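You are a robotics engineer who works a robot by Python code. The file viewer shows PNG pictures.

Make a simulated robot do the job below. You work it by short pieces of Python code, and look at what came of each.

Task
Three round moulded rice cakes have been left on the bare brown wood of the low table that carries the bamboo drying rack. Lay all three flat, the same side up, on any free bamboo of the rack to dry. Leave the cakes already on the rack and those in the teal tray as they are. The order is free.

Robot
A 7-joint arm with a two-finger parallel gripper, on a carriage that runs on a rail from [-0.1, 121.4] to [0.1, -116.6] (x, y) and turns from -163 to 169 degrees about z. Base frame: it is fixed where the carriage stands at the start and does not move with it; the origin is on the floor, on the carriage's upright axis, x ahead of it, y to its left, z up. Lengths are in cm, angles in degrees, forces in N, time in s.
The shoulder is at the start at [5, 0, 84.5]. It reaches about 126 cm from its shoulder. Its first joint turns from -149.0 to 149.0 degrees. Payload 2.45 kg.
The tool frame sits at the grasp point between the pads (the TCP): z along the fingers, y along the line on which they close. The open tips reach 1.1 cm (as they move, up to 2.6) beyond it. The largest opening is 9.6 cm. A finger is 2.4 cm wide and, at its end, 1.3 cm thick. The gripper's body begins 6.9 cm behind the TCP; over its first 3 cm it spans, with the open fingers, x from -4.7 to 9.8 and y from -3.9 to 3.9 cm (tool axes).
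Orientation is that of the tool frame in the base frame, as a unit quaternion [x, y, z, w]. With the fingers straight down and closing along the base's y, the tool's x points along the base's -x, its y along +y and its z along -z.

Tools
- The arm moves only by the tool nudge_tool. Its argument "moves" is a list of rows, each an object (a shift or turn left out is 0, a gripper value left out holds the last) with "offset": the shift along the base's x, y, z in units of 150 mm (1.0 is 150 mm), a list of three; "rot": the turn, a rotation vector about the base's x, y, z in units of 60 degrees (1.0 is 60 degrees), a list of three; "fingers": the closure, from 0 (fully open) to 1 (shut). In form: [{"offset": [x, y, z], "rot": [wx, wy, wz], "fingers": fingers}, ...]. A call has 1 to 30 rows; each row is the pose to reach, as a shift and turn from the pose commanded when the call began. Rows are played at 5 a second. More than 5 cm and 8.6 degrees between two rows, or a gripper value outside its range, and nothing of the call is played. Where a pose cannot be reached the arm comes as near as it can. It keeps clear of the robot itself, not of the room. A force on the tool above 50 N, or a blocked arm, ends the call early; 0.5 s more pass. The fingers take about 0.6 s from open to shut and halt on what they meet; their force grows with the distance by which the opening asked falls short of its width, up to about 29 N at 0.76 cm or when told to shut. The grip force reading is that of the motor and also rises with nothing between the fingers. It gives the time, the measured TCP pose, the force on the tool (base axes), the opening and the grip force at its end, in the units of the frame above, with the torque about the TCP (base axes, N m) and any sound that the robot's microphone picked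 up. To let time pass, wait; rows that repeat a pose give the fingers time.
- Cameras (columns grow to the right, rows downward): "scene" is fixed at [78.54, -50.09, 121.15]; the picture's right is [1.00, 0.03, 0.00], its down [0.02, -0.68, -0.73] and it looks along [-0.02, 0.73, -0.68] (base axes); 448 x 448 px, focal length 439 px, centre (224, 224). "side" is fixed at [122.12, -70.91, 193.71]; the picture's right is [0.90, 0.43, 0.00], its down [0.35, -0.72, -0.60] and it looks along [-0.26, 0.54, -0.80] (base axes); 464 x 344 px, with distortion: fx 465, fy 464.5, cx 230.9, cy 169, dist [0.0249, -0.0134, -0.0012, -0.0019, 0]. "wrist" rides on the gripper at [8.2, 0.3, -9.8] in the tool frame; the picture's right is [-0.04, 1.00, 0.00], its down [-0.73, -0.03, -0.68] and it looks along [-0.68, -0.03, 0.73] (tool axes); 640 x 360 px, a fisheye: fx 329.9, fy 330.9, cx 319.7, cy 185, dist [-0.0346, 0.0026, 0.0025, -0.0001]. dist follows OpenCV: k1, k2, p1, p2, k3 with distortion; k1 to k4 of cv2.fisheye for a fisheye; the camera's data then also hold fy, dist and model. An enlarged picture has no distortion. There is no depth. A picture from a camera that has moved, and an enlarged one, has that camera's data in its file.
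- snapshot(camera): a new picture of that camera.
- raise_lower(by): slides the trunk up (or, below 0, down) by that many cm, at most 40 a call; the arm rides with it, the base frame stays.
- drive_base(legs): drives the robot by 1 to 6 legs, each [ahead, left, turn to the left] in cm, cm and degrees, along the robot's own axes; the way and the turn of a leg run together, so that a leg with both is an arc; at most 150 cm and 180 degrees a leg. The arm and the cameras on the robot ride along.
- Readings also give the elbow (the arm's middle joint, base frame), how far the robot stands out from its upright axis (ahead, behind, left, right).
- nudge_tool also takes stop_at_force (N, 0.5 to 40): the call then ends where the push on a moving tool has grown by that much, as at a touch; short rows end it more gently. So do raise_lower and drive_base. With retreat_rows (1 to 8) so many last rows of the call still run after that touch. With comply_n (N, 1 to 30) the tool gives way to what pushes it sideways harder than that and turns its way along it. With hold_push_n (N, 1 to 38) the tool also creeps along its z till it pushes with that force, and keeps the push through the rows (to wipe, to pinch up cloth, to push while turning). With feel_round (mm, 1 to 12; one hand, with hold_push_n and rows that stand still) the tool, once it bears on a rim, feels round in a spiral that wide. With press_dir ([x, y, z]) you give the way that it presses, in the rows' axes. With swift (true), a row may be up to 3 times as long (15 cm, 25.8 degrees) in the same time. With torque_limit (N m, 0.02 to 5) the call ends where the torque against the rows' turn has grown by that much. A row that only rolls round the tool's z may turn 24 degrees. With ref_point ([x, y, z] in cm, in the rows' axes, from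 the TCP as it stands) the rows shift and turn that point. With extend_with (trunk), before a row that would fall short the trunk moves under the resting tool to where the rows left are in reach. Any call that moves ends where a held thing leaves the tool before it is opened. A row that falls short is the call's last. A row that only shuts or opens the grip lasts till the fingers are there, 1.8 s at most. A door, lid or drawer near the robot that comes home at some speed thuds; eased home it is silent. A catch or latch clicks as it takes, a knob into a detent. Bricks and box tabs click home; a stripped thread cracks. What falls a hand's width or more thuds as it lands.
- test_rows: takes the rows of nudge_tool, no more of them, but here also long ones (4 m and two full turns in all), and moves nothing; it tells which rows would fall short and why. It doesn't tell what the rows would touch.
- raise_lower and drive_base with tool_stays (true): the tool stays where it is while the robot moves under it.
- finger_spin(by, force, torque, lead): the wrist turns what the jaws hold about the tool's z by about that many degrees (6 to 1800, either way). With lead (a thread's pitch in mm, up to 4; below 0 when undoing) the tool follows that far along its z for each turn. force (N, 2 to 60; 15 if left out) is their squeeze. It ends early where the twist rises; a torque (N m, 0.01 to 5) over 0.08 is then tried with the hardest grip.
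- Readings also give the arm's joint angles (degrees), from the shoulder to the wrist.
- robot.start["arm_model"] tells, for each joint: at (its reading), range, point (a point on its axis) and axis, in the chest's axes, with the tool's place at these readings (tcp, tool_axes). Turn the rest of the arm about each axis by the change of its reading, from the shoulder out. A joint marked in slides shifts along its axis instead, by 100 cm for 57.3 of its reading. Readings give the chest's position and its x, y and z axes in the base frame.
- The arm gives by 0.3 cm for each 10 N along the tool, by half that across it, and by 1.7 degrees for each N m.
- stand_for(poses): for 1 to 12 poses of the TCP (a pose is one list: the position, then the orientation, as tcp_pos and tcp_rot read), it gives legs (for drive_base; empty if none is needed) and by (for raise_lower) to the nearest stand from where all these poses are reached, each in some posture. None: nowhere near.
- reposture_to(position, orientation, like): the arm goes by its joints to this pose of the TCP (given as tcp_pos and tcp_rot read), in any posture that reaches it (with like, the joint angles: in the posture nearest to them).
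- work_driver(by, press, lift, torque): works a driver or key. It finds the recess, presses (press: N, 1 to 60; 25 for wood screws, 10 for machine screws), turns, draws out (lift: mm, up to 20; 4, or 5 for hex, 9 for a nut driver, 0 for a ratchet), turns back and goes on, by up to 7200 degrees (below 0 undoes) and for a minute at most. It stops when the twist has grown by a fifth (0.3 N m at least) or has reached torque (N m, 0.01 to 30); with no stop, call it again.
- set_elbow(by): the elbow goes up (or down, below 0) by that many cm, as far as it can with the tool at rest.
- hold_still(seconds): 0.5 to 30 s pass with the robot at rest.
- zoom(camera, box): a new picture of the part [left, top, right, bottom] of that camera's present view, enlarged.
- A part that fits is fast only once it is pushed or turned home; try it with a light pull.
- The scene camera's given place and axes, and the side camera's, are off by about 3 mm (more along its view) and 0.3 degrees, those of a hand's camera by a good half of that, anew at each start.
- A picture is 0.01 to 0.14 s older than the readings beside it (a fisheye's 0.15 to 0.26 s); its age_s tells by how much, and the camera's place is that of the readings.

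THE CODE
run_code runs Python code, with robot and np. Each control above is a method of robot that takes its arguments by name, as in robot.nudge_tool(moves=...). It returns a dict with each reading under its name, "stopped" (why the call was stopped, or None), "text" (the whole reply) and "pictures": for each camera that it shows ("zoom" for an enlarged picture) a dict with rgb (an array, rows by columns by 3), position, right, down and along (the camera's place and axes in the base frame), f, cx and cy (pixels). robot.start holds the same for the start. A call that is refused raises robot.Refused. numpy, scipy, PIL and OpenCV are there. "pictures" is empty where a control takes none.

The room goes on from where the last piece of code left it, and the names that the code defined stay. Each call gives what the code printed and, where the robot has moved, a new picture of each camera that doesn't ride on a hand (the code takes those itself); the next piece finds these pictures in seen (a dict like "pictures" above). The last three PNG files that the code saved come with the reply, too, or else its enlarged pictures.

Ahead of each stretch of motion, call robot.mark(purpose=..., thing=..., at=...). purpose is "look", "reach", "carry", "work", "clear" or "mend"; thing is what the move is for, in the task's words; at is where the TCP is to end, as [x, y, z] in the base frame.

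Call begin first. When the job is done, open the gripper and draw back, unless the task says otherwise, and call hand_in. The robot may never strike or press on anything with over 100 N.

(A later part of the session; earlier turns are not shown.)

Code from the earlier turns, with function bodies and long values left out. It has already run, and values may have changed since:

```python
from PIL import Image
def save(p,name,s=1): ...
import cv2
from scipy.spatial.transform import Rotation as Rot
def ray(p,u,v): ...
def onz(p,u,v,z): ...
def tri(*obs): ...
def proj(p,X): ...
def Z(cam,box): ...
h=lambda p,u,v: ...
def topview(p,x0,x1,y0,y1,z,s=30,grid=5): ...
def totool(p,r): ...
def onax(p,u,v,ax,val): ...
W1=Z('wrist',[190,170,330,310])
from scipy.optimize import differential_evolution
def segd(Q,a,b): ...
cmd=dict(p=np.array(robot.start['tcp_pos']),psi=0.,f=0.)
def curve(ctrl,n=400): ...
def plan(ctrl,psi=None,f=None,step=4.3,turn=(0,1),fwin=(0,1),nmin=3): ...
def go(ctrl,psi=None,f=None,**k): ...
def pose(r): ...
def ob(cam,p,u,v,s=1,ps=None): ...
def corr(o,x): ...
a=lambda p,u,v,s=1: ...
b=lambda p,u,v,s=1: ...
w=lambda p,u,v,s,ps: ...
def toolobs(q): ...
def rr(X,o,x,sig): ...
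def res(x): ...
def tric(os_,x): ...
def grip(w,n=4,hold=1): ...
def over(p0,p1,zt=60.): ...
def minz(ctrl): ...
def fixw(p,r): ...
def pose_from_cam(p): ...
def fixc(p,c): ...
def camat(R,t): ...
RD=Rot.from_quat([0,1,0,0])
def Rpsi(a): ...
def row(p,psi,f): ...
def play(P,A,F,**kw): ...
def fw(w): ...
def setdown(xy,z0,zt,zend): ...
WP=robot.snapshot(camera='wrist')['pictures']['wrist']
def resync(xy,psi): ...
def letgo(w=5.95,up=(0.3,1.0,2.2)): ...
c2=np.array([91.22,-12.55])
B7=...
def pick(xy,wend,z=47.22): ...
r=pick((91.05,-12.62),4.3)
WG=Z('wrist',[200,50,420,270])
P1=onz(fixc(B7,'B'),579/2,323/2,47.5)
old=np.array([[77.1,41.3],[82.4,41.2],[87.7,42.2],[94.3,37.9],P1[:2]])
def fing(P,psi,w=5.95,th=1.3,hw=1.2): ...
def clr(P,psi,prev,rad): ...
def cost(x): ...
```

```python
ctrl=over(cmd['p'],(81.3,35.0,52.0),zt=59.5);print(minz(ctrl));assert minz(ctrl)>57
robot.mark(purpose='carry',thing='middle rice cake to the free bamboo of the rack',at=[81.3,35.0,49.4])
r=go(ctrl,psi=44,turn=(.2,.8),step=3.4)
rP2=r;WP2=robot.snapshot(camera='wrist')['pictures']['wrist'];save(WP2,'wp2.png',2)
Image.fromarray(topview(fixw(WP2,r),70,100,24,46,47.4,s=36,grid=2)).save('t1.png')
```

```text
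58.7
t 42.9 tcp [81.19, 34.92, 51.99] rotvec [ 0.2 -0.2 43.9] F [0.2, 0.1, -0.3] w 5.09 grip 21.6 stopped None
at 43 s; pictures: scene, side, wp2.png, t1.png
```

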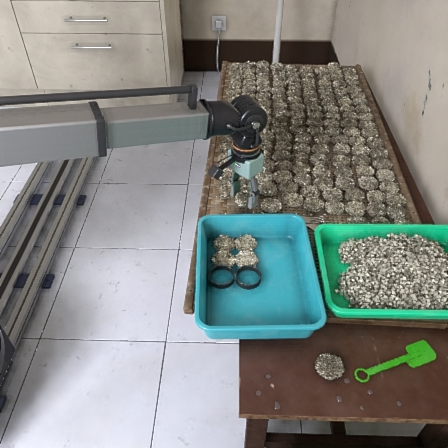

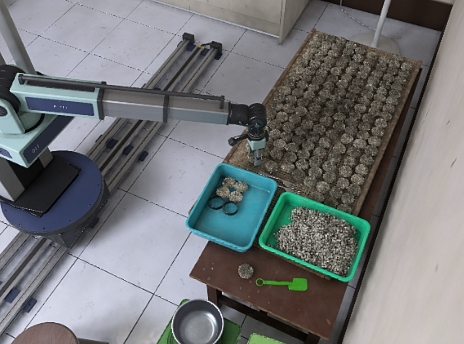

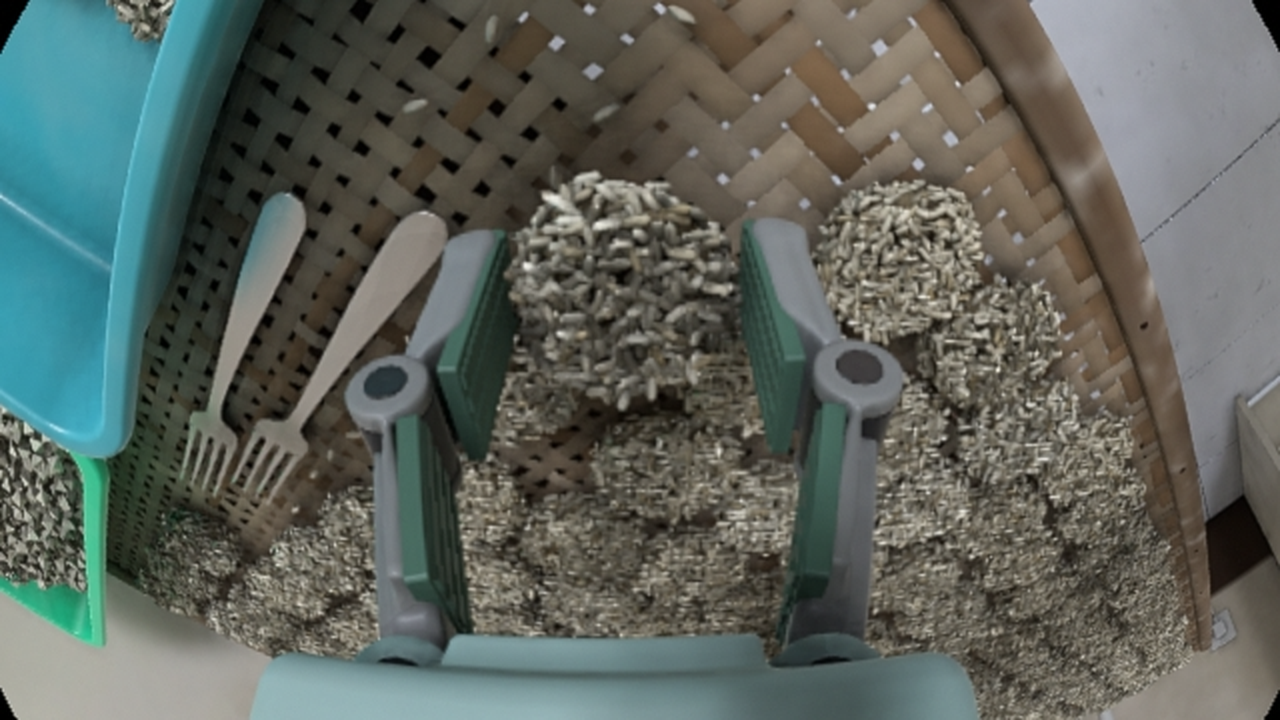

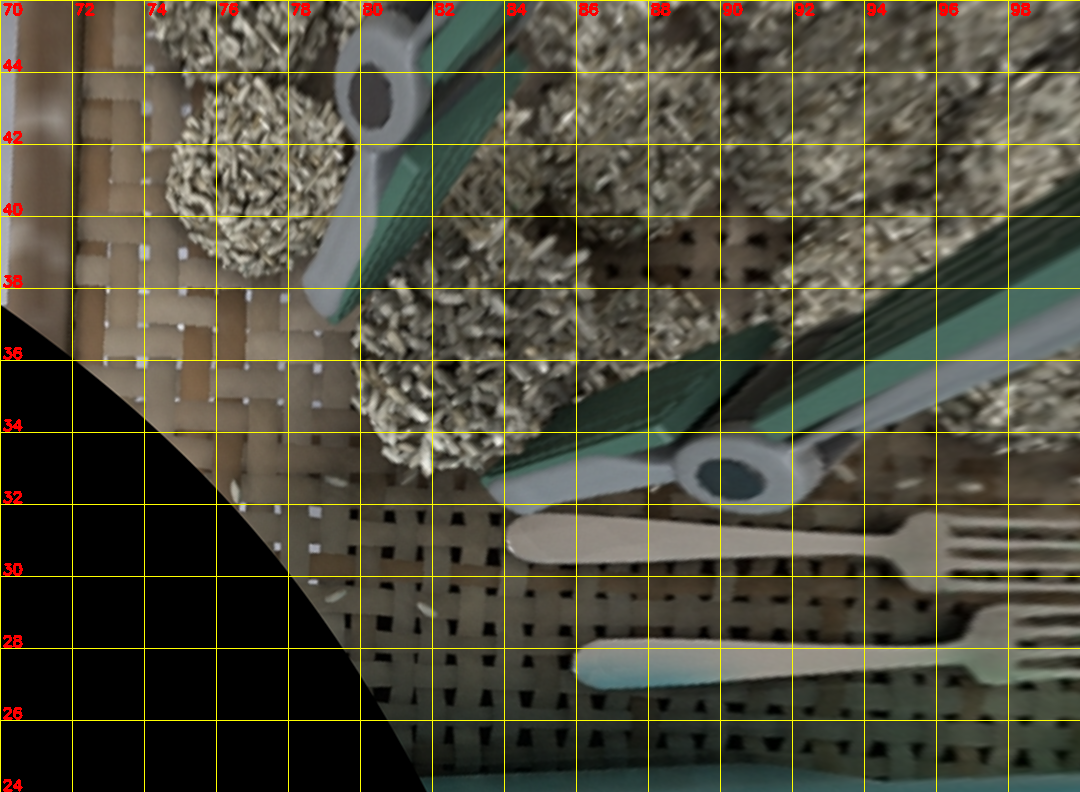

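```python
r=setdown((81.3,35.1),52,49.35,48.8)
WP=robot.snapshot(camera='wrist')['pictures']['wrist'];save(WP,'wp2.png',2)
Image.fromarray(topview(fixw(WP,r),70,92,24,46,47.3,s=40,grid=2)).save('t1.png')
```

```text
t 45.4 tcp [81.21, 34.96, 49.47] rotvec [ 0.2 -0.1 43.9] F [-0.5, -0.3, 0.7] w 5.09 grip 21.4 stopped stopped in row 10: the force on the tool changed by as much as was asked; the commanded pose now lies on the row's line, as far along as the tool got
at 45 s; pictures: scene, side, wp2.png, t1.png
```

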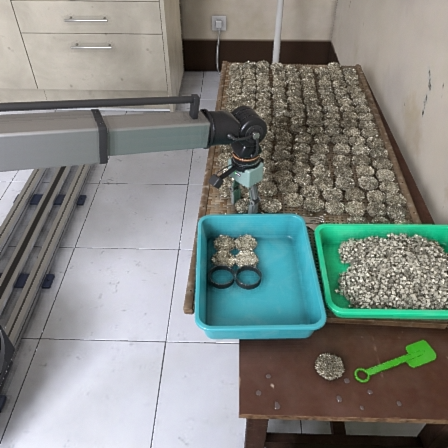

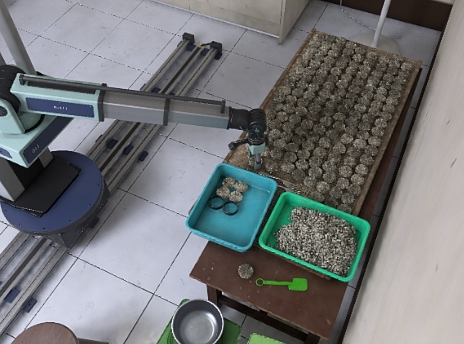

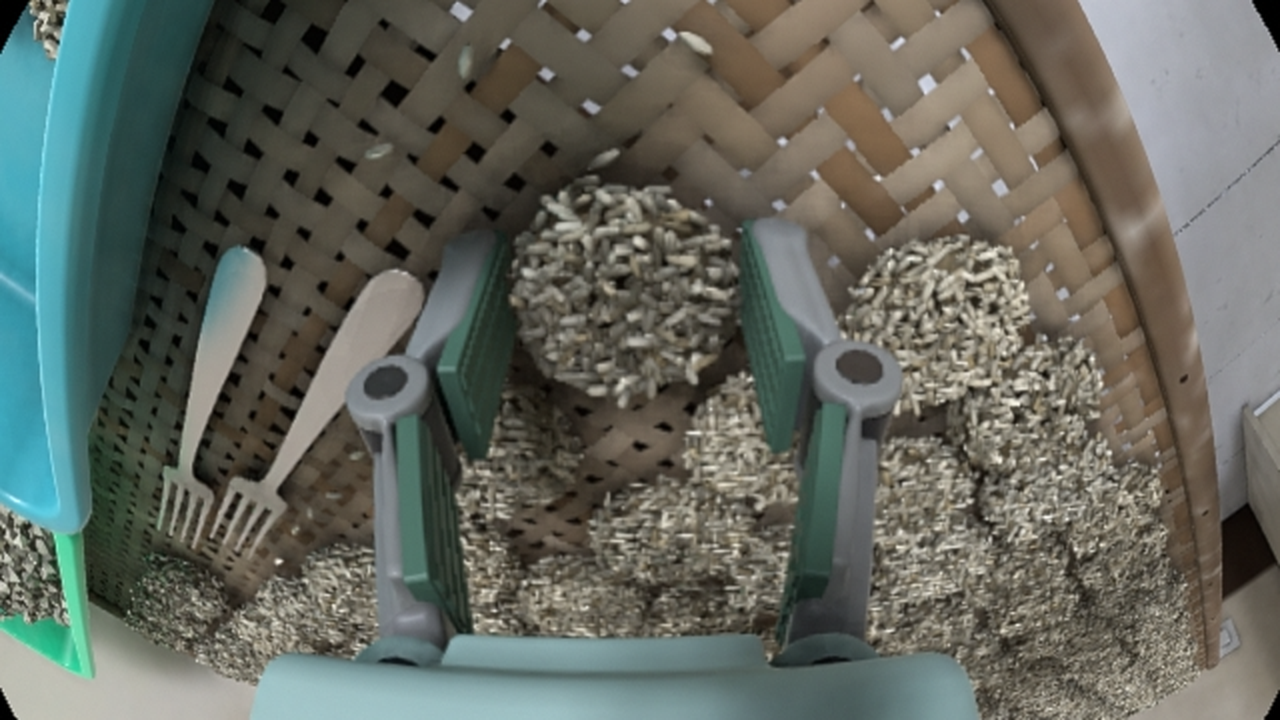

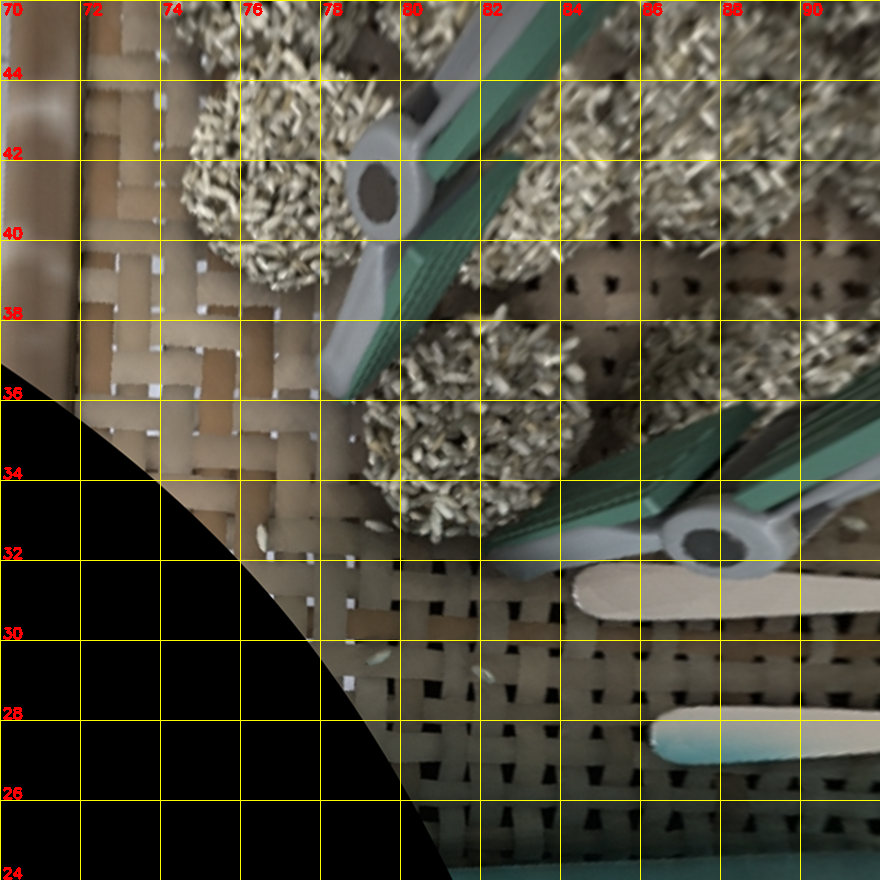

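```python
def drift(ctrl,zc=56.6):
    C=curve([cmd['p']]+list(ctrl));k=C[:,2]<zc
    d=np.minimum(np.linalg.norm(C[k,:2]-C[0,:2],axis=1),np.linalg.norm(C[k,:2]-C[-1,:2],axis=1));return d.max().round(2)
def over(p0,p1,zt=60.):
    p0=np.array(p0,float);p1=np.array(p1,float);m=lambda t,z:(*(p0+(p1-p0)*t)[:2],z)
    return [m(0,(p0[2]+zt)/2),m(0,zt-2),m(.02,zt),m(.22,zt+.5),m(.78,zt+.5),m(.98,zt),m(1,zt-2),tuple(p1)]
resync((81.25,35.0),44)
robot.mark(purpose='clear',thing='second rice cake, now on the rack',at=[81.25,35.0,51.7])
r=play(*letgo())
c3=np.array([97.05,-8.35])
if r['gripper_width']>5.6:
    ctrl=over(cmd['p'],(*c3,52.5),zt=60);print(drift(ctrl));assert drift(ctrl)<.5
    robot.mark(purpose='reach',thing='right rice cake on the table',at=[*c3,47.3])
    r=go(ctrl,psi=113,f=fw(6.5),turn=(.15,.85),fwin=(.15,.5),step=4.3)
    rH3=r;WH3=Z('wrist',[170,0,450,280]);save(WH3,'wh3.png',1.3)
    Image.fromarray(topview(fixw(WH3,r),90,106,-15,-2,45.5,s=60,grid=1)).save('t1.png')
    B8=Z('side',[215,135,305,202]);save(B8,'b.png',2)
```

```text
t 47.7 tcp [81.25, 35.01, 51.53] rotvec [-0.1  0.  43.8] F [-0.1, 0.4, 0.2] w 5.9 grip 0.1 stopped None
0.16
t 52.6 tcp [97.01, -8.34, 52.47] rotvec [ -0.   -0.  112.8] F [0.1, -0.9, 0.2] w 6.51 grip 0.0 stopped None
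at 53 s; pictures: scene, side, wh3.png, t1.png, b.png
```

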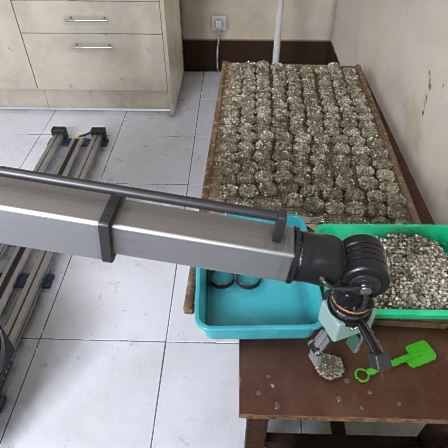

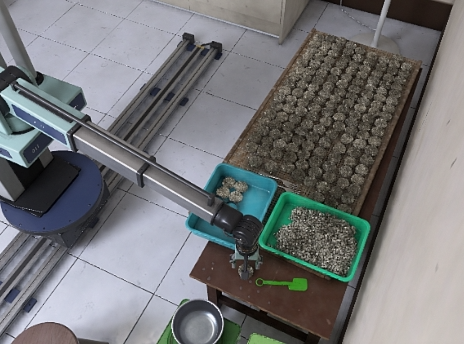

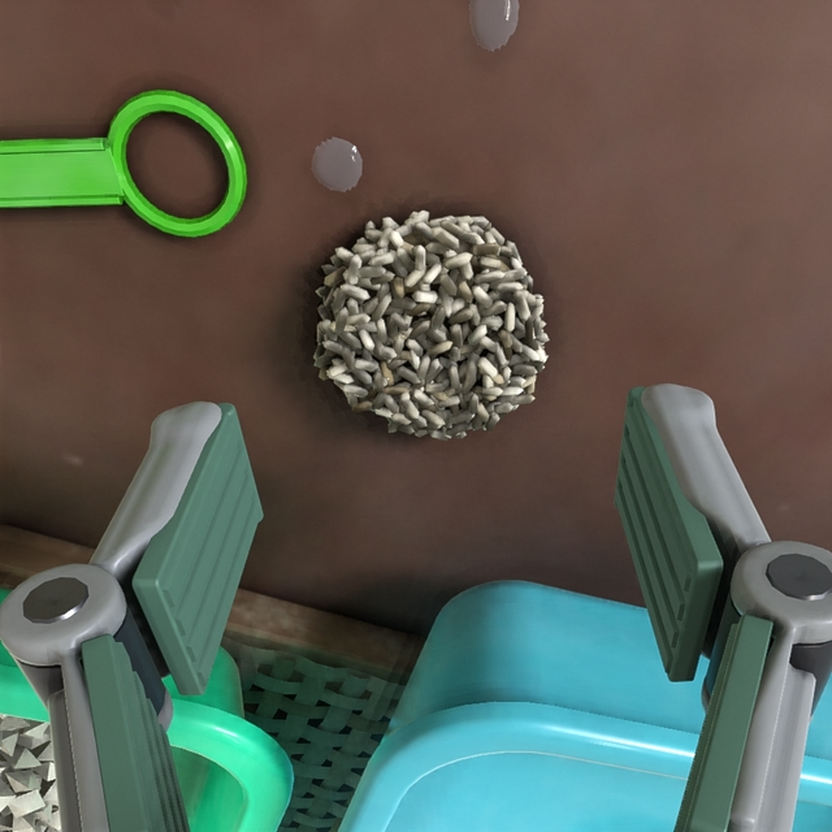

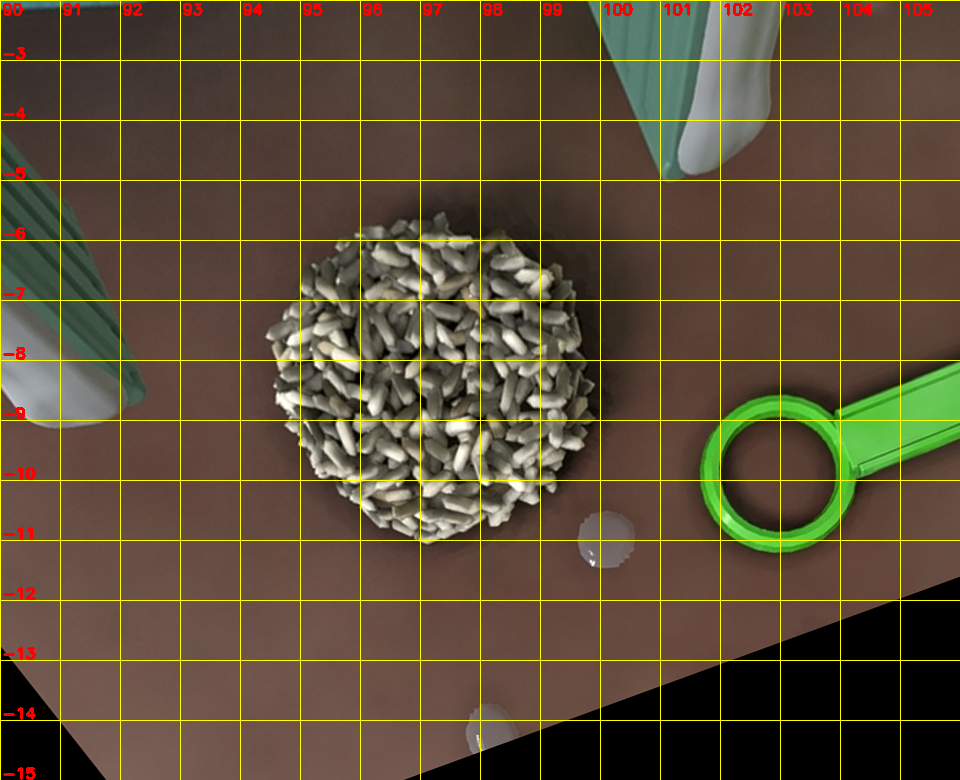

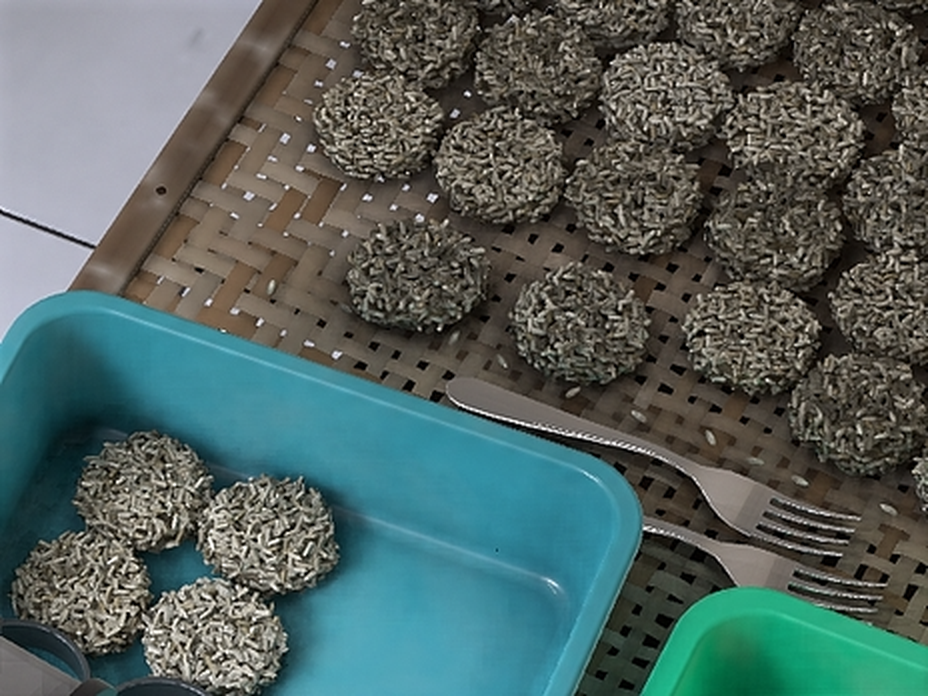

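```python
robot.mark(purpose='reach',thing='right rice cake on the table',at=[97.15,-8.3,47.4])
r=pick((97.17,-8.3),4.4,z=47.2)
WG=Z('wrist',[200,50,420,270]);save(WG,'wg0.png',1.3)
i1=topview(fixc(B8,'B'),69,87,24,45,47.2,s=40,grid=1);i2=topview(fixw(W1,robot.start),69,87,24,45,46.95,s=40,grid=1)
Image.fromarray(np.hstack([i1,i2])).save('t1.png')
print('frame inner edge',[onz(fixw(WP,{'tcp_pos':[81.21,34.96,49.47],'tcp_rot':(Rot.from_rotvec(np.radians([.2,-.1,43.9]))*RD).as_quat()}),u/2,v/2,47.1).round(2) for u,v in[(985,0),(1070,150),(1135,300)]])
```

```text
t 54.3 tcp [97.16, -8.18, 47.13] rotvec [ -0.   -0.  112.8] F [-0.1, -0.1, -0.1] w 6.51 grip 0.0 stopped None
t 56.3 tcp [97.23, -8.21, 47.51] rotvec [-0.000e+00 -1.000e-01  1.128e+02] F [-0.2, -0.1, 0.3] w 5.28 grip 28.7 stopped None
frame inner edge [array([71.74, 35.76, 47.1 ]), array([71.92, 39.98, 47.1 ]), array([72.08, 45.94, 47.1 ])]
at 56 s; pictures: scene, side, wg0.png, t1.png
```

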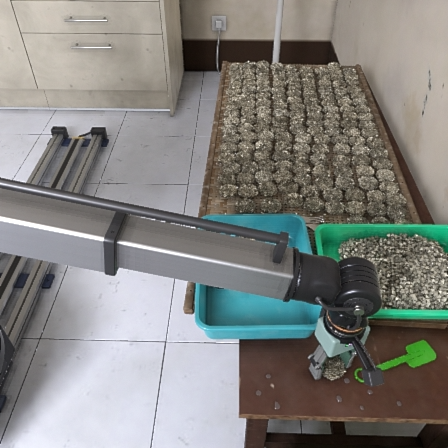

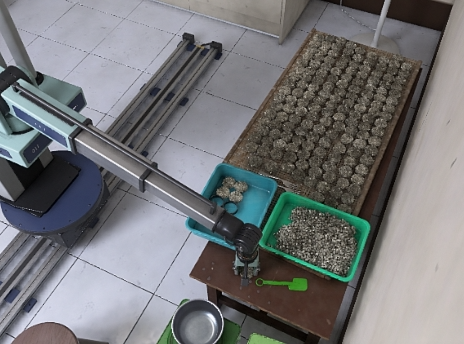

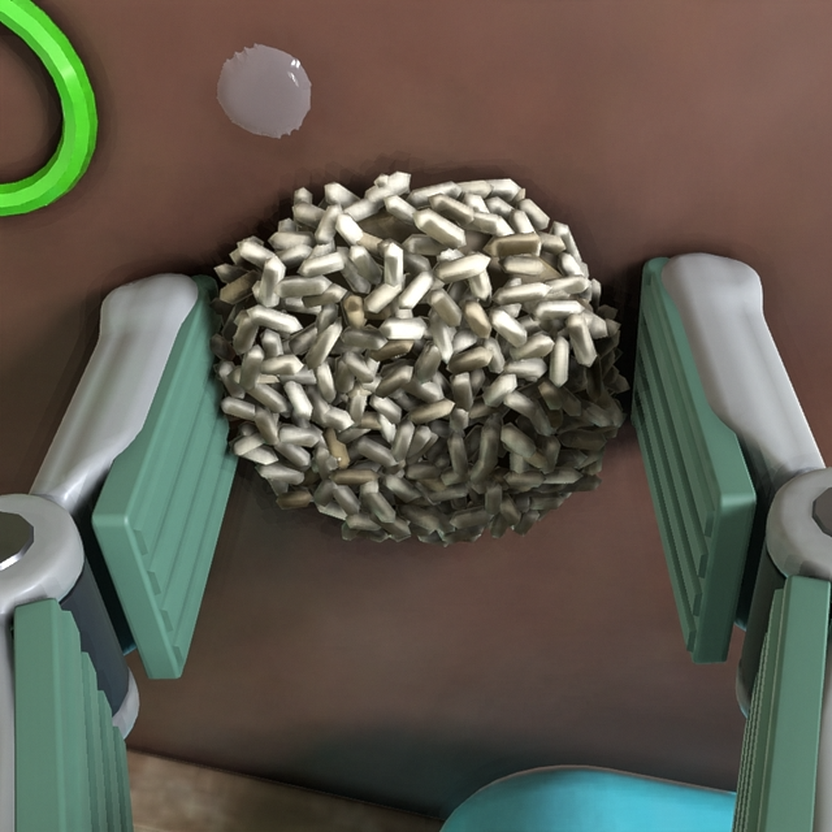

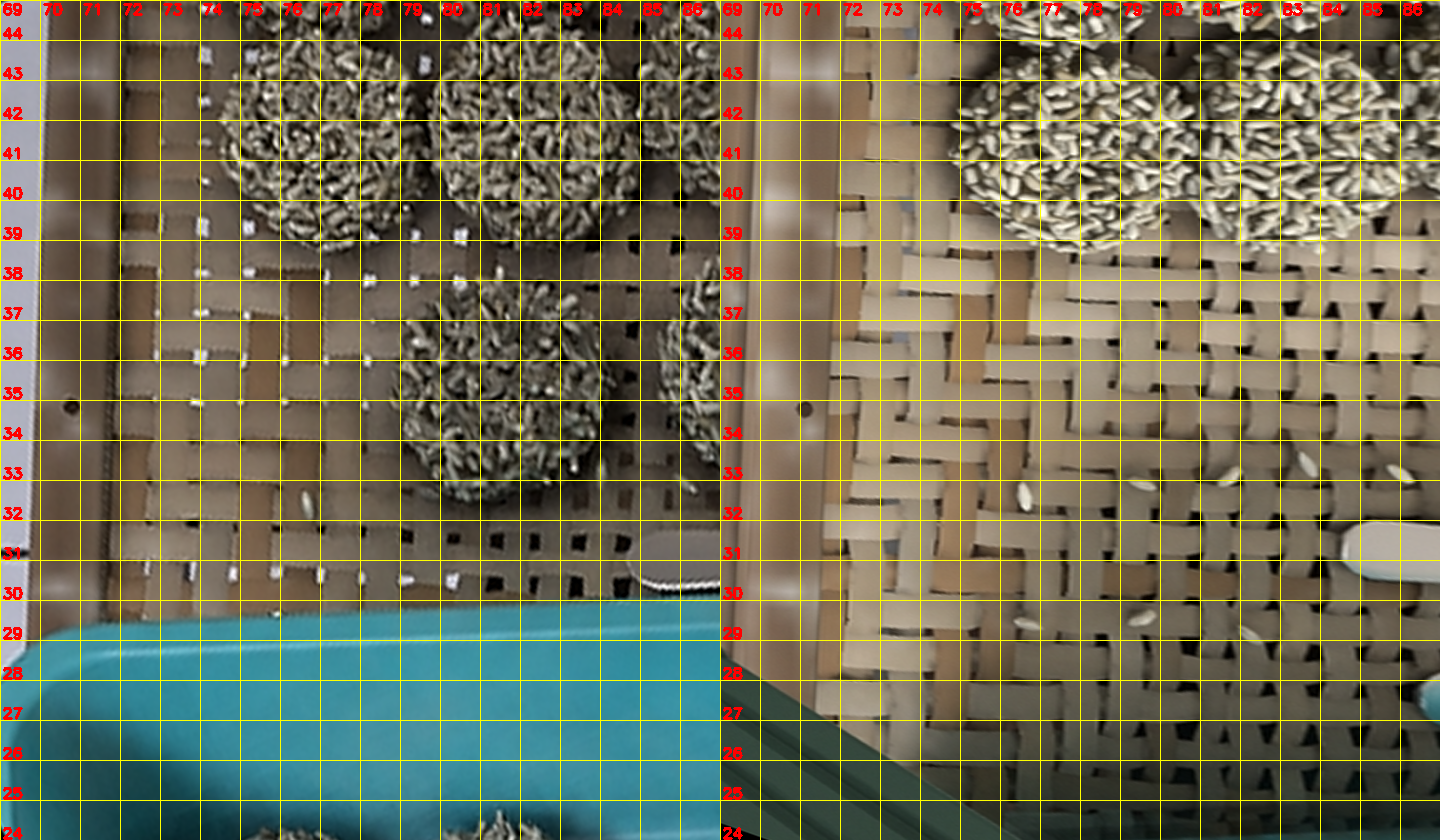

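```python
rG3=r
A9=Z('scene',[295,330,365,400]);B9=Z('side',[215,245,281,295])
save(A9,'a.png',2);save(B9,'b.png',2)
i1=topview(fixw(WH3,rH3),93,101.5,-12.5,-4,45.9,s=70,grid=1);i2=topview(fixw(WG,rG3),93,101.5,-12.5,-4,45.9,s=70,grid=1)
Image.fromarray(np.hstack([i1,i2])).save('t1.png')
```

```text
at 56 s; pictures: a.png, b.png, t1.png
```

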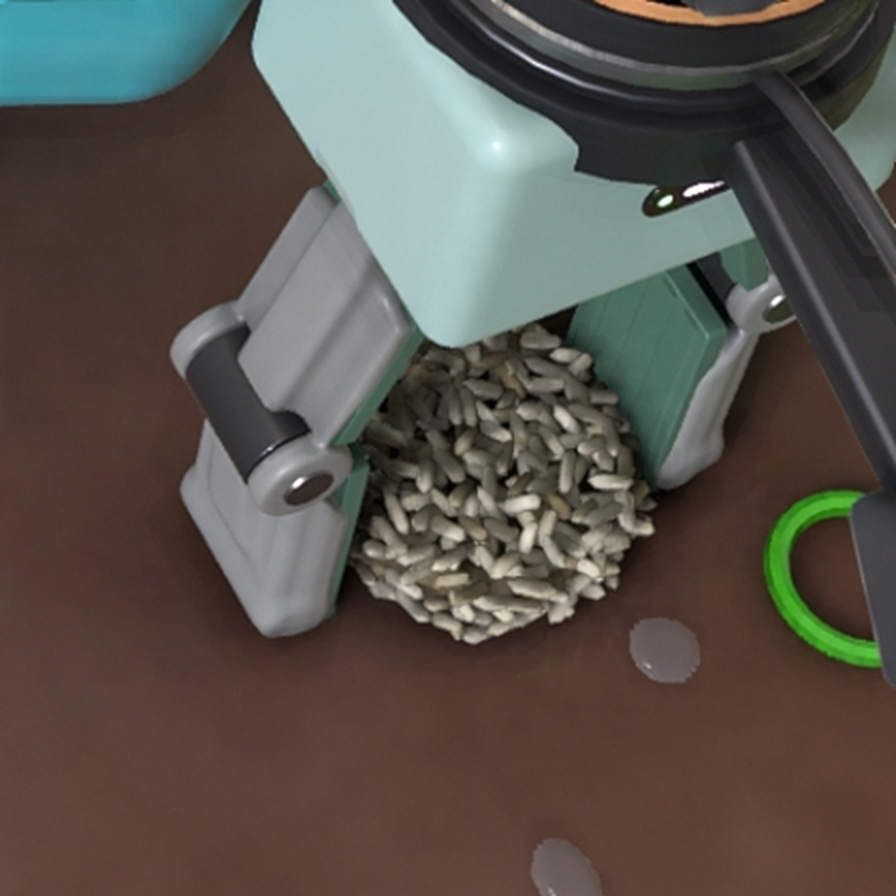

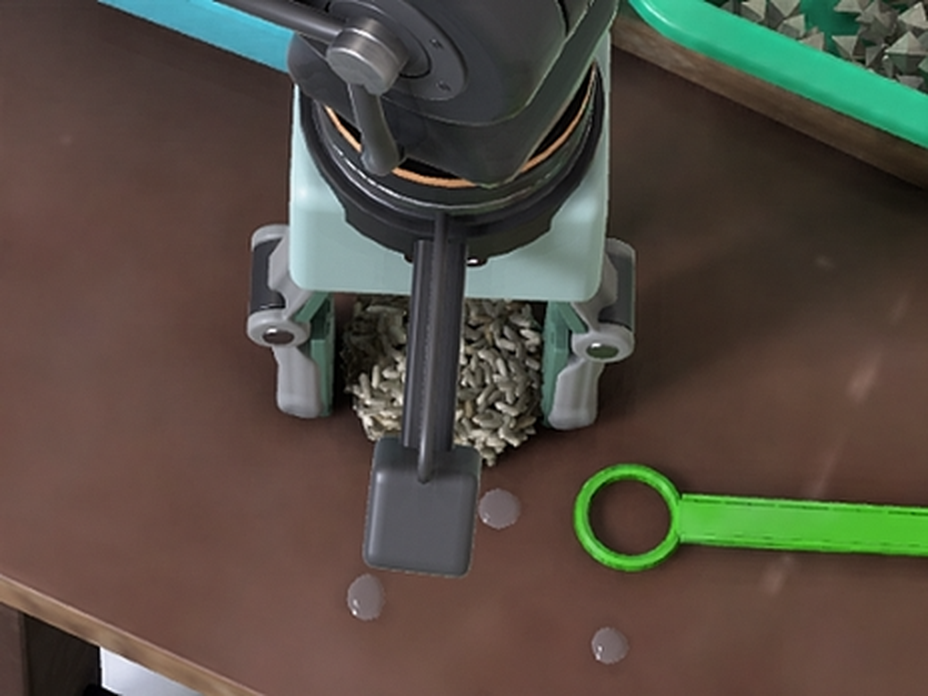

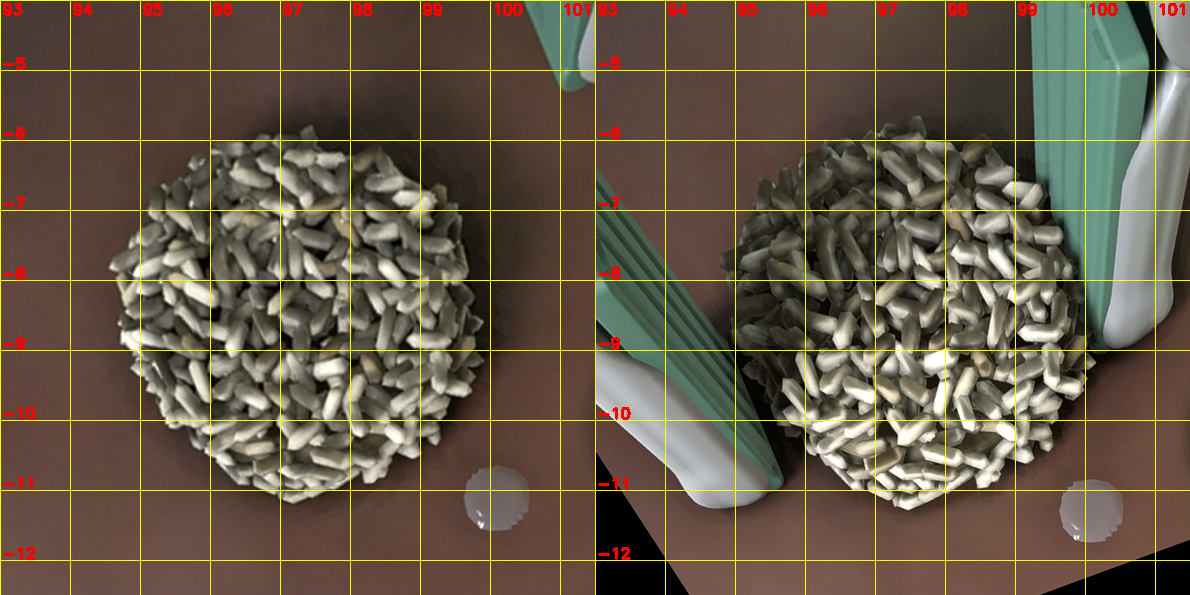

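```python
ctrl=over(cmd['p'],(75.45,35.1,52.0),zt=60);print(drift(ctrl));assert drift(ctrl)<.5
robot.mark(purpose='carry',thing='right rice cake to the free bamboo of the rack',at=[75.45,35.1,49.5])
r=go(ctrl,psi=28,turn=(.15,.85),step=3.4)
rP3=r;WP3=robot.snapshot(camera='wrist')['pictures']['wrist'];save(WP3,'wp3.png',2)
im=topview(fixw(WP3,r),68,88,26,46,47.2,s=44,grid=2)
px=lambda q:(int((q[0]-68)*44),int((46-q[1])*44))
for q in fing(np.array(r['tcp_pos'][:2]),28,w=6.05): cv2.circle(im,px(q),3,(255,0,255),-1)
cv2.circle(im,px(r['tcp_pos']),int(2.7*44),(0,255,255),1)
Image.fromarray(im).save('t1.png')
```

```text
0.19
t 62.0 tcp [75.58, 35.15, 52.04] rotvec [ 0.1  0.1 27.9] F [0.4, -0.1, 0.4] w 5.28 grip 28.7 stopped None
at 62 s; pictures: scene, side, wp3.png, t1.png
```

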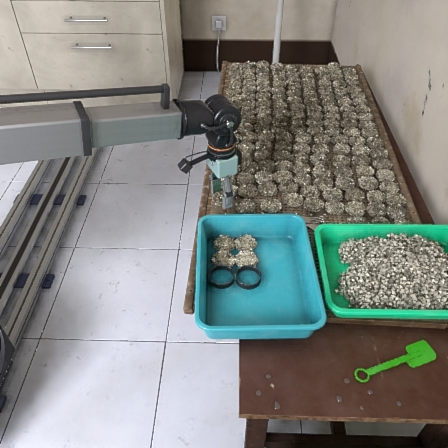

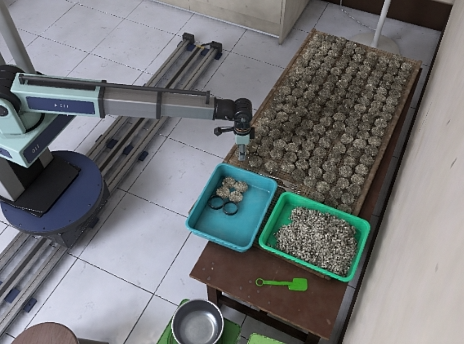

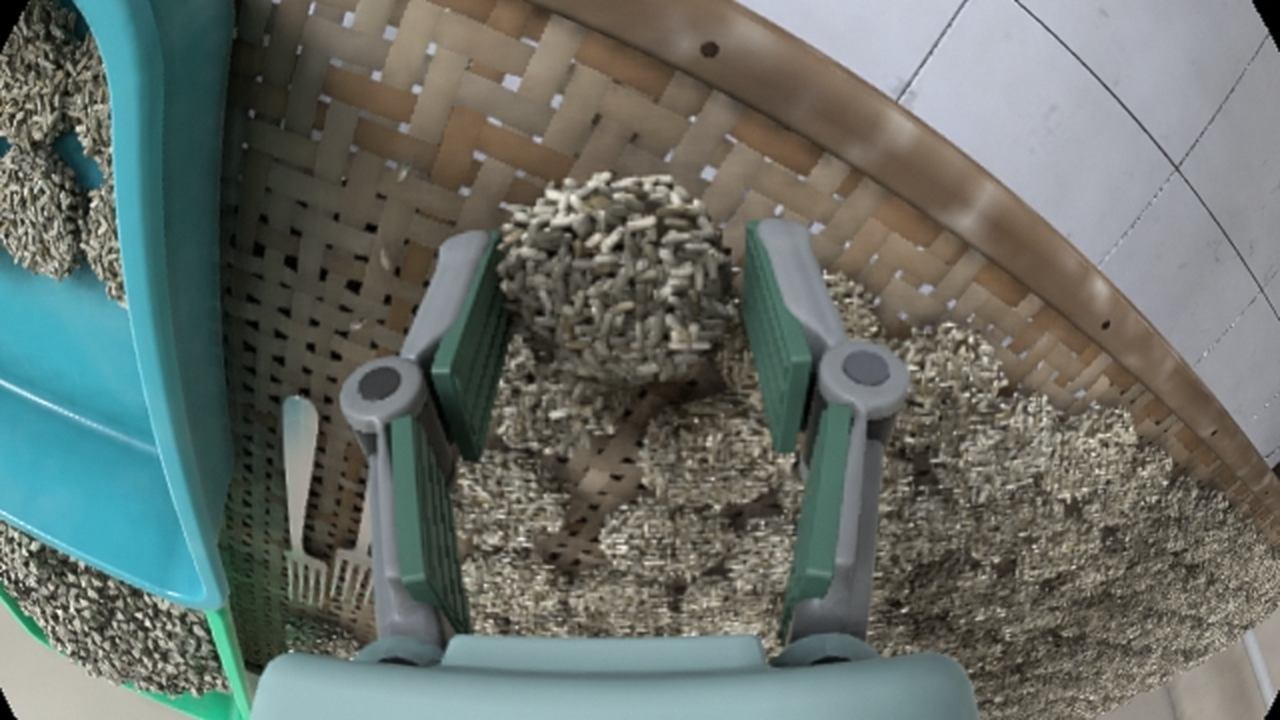

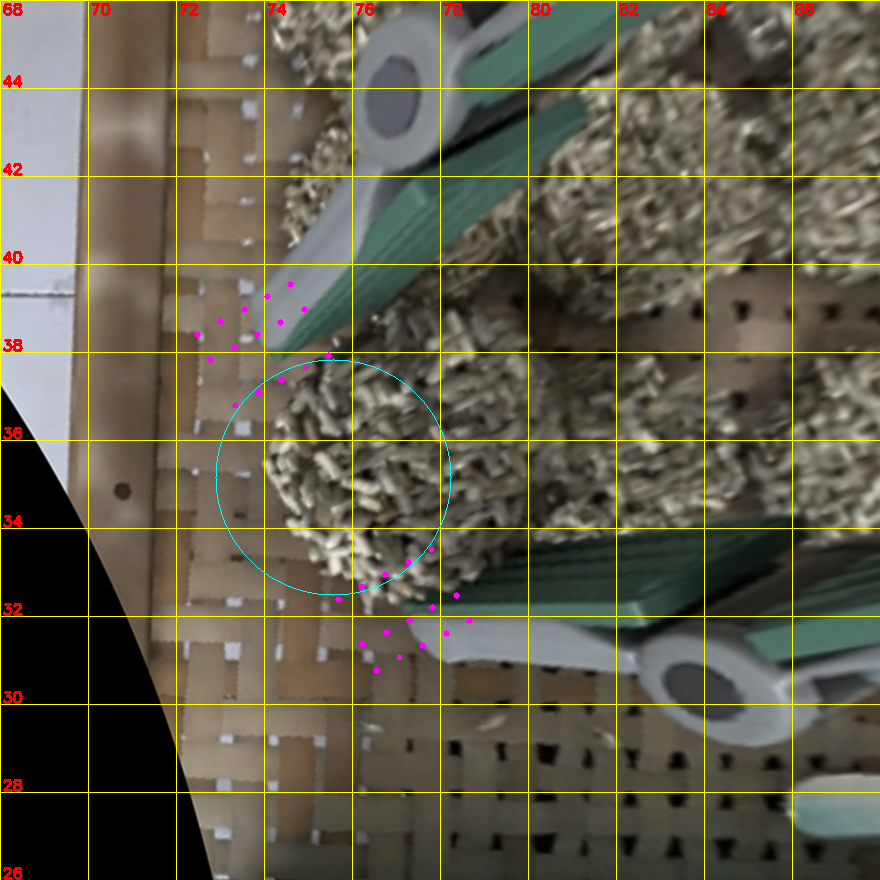

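```python
zs=[51.7,51.25,50.8,50.35,50.0,49.8,49.65,49.55,49.5]
P=[(75.45-.15*min(1,(i+1)/4),35.1,z) for i,z in enumerate(zs)]
r=play(P,[28]*len(P),[cmd['f']]*len(P),stop_at_force=2.5)
WP=robot.snapshot(camera='wrist')['pictures']['wrist'];save(WP,'wp3.png',2)
save(Z('side',[215,125,295,185]),'b.png',2)
```

```text
t 64.4 tcp [75.34, 35.0, 49.49] rotvec [ 0.1  0.1 27.9] F [0.7, 0.0, 0.1] w 5.28 grip 28.3 stopped None
at 65 s; pictures: scene, side, wp3.png, b.png
```

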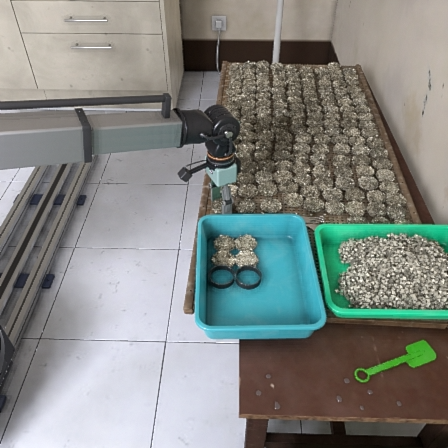

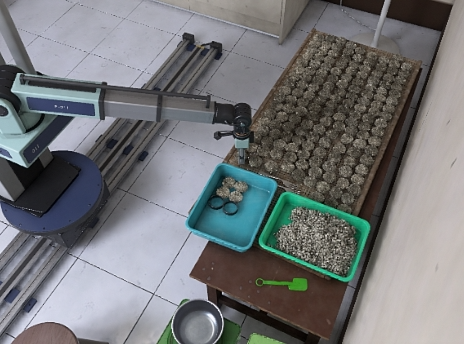

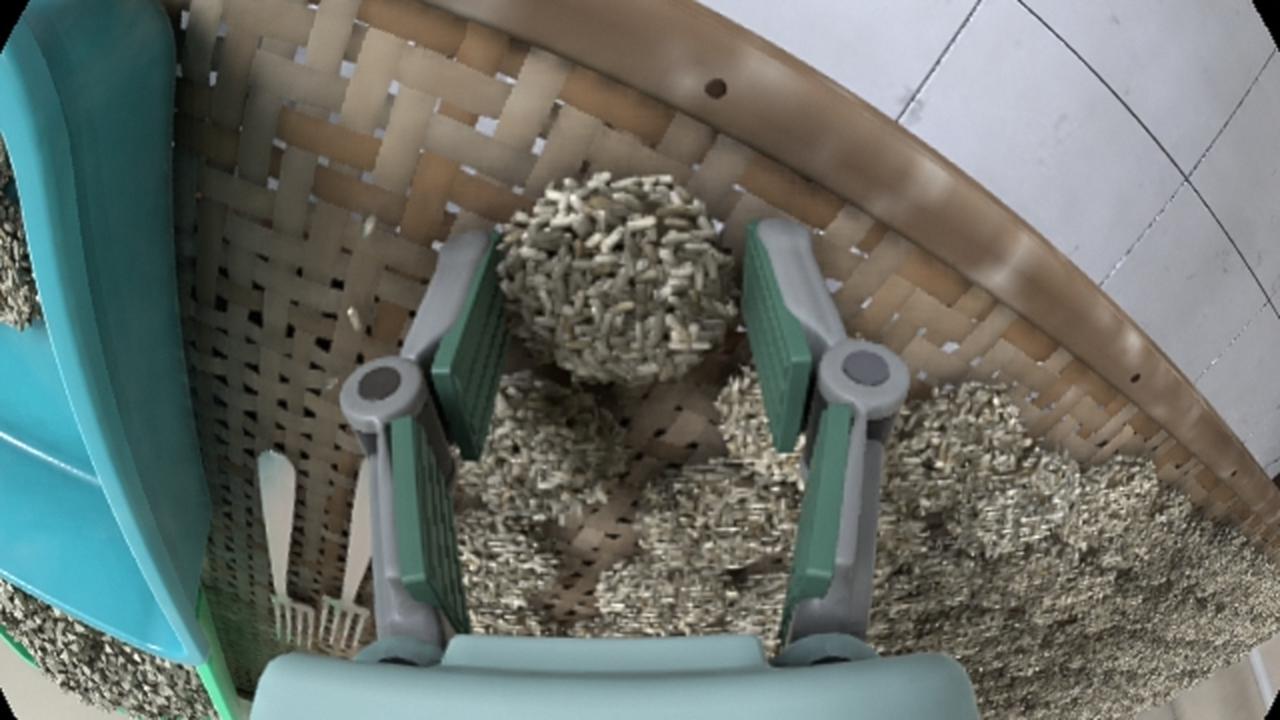

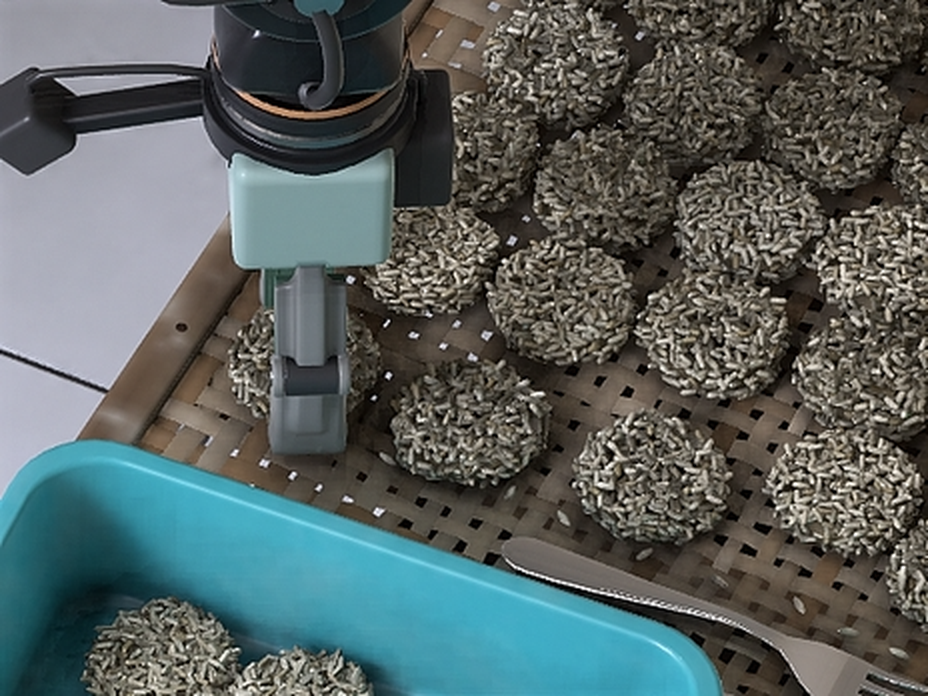

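```python
robot.mark(purpose='clear',thing='third rice cake, now on the rack',at=[63,35,64])
p=cmd['p'].copy()
r=play([p]*3,[28]*3,[fw(5.7),fw(6.1),fw(6.1)])
assert r['gripper_width']>5.8
r=go([p+[0,0,4],p+[0,0,9],(71,35,63),(63,35,64)],f=0,fwin=(.25,.8),step=3.5)
rE=r
WE=Z('wrist',[190,60,430,300]);save(WE,'we.png',1.5)
BE=Z('side',[215,135,305,202]);save(BE,'b.png',2)
AE=Z('scene',[205,160,315,240]);save(AE,'a.png',2)
```

```text
t 66.2 tcp [75.34, 34.98, 49.49] rotvec [ 0.1  0.1 27.9] F [0.5, -1.0, -1.0] w 6.16 grip 0.1 stopped None
t 68.7 tcp [63.06, 35.08, 64.1] rotvec [ 0.1 -0.1 27.8] F [-0.8, 0.4, -0.4] w 9.56 grip 0.1 stopped None
at 69 s; pictures: scene, side, we.png, b.png, a.png
```

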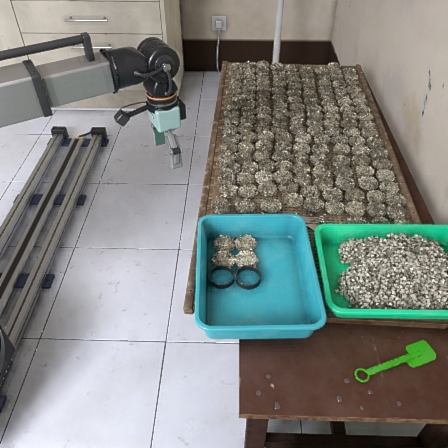

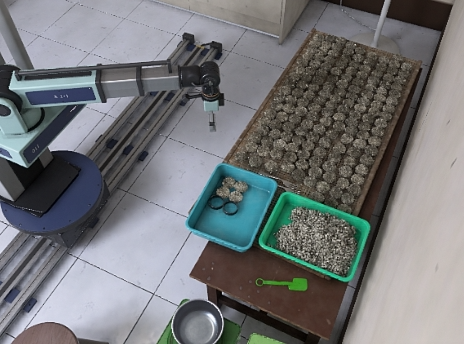

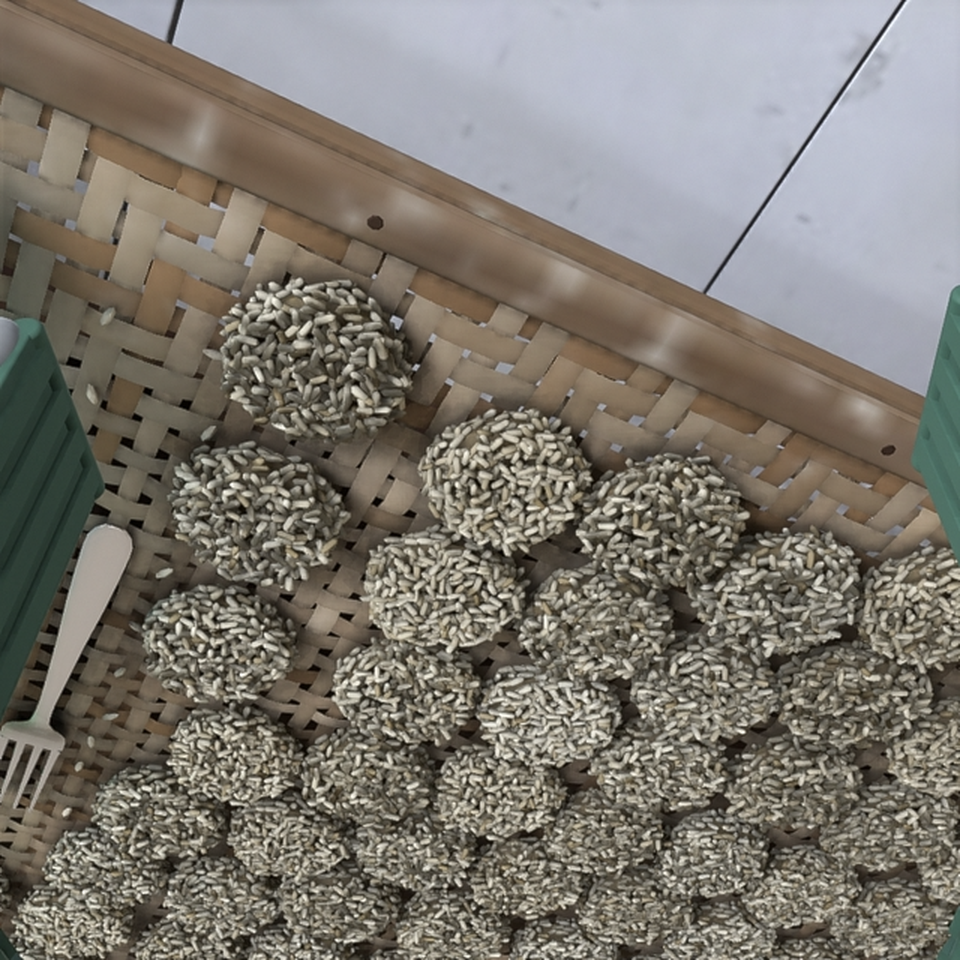

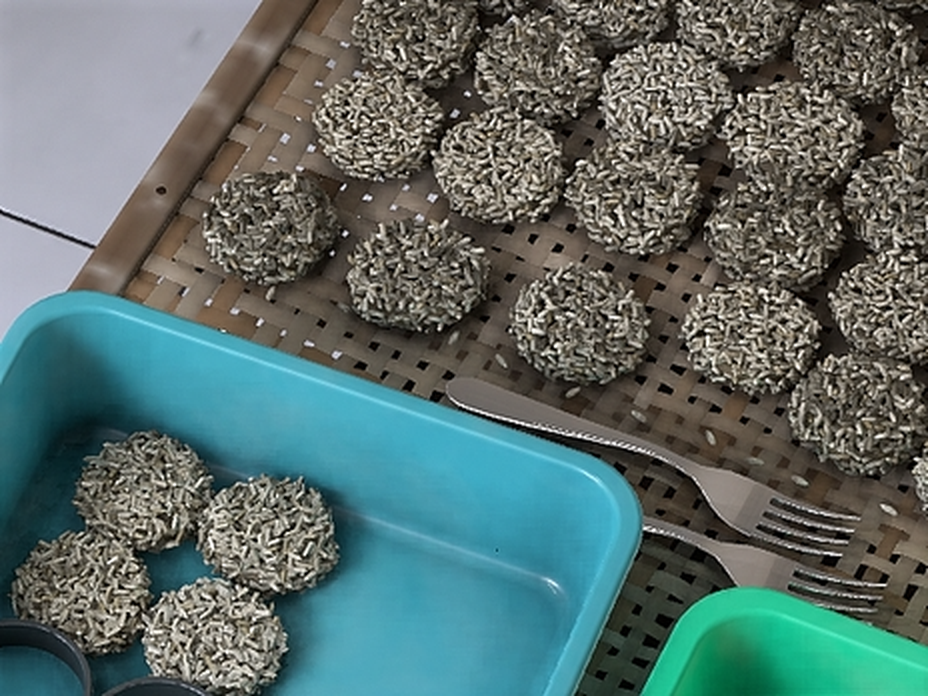

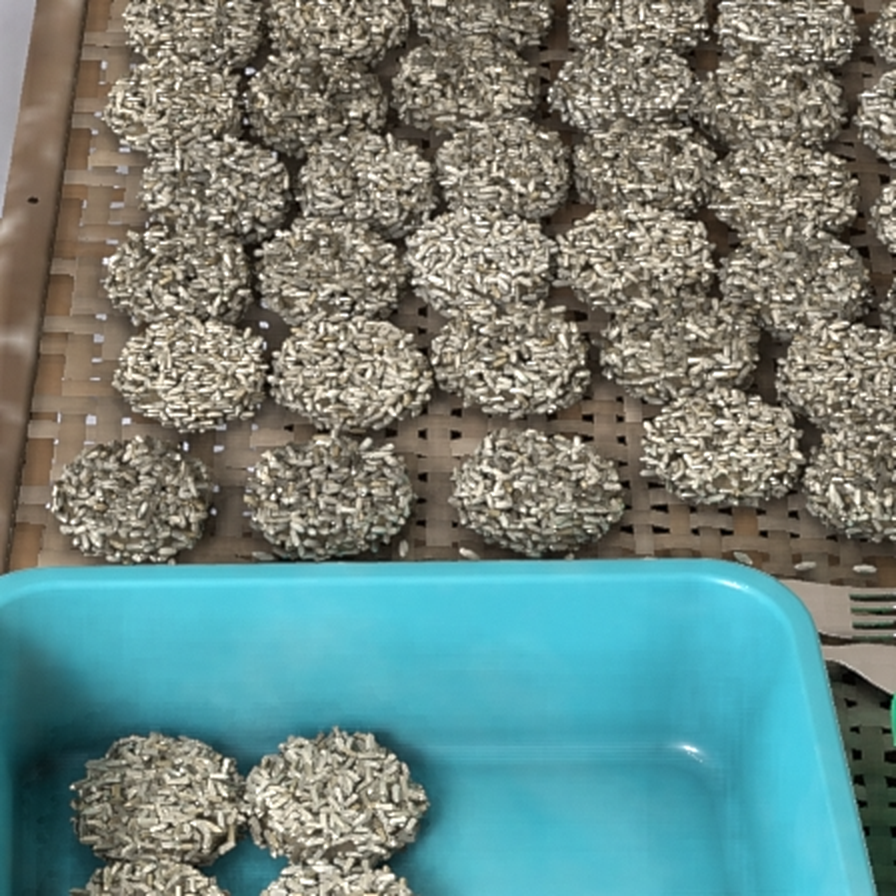

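Request:
hand_in()

```text
Handed in.
```

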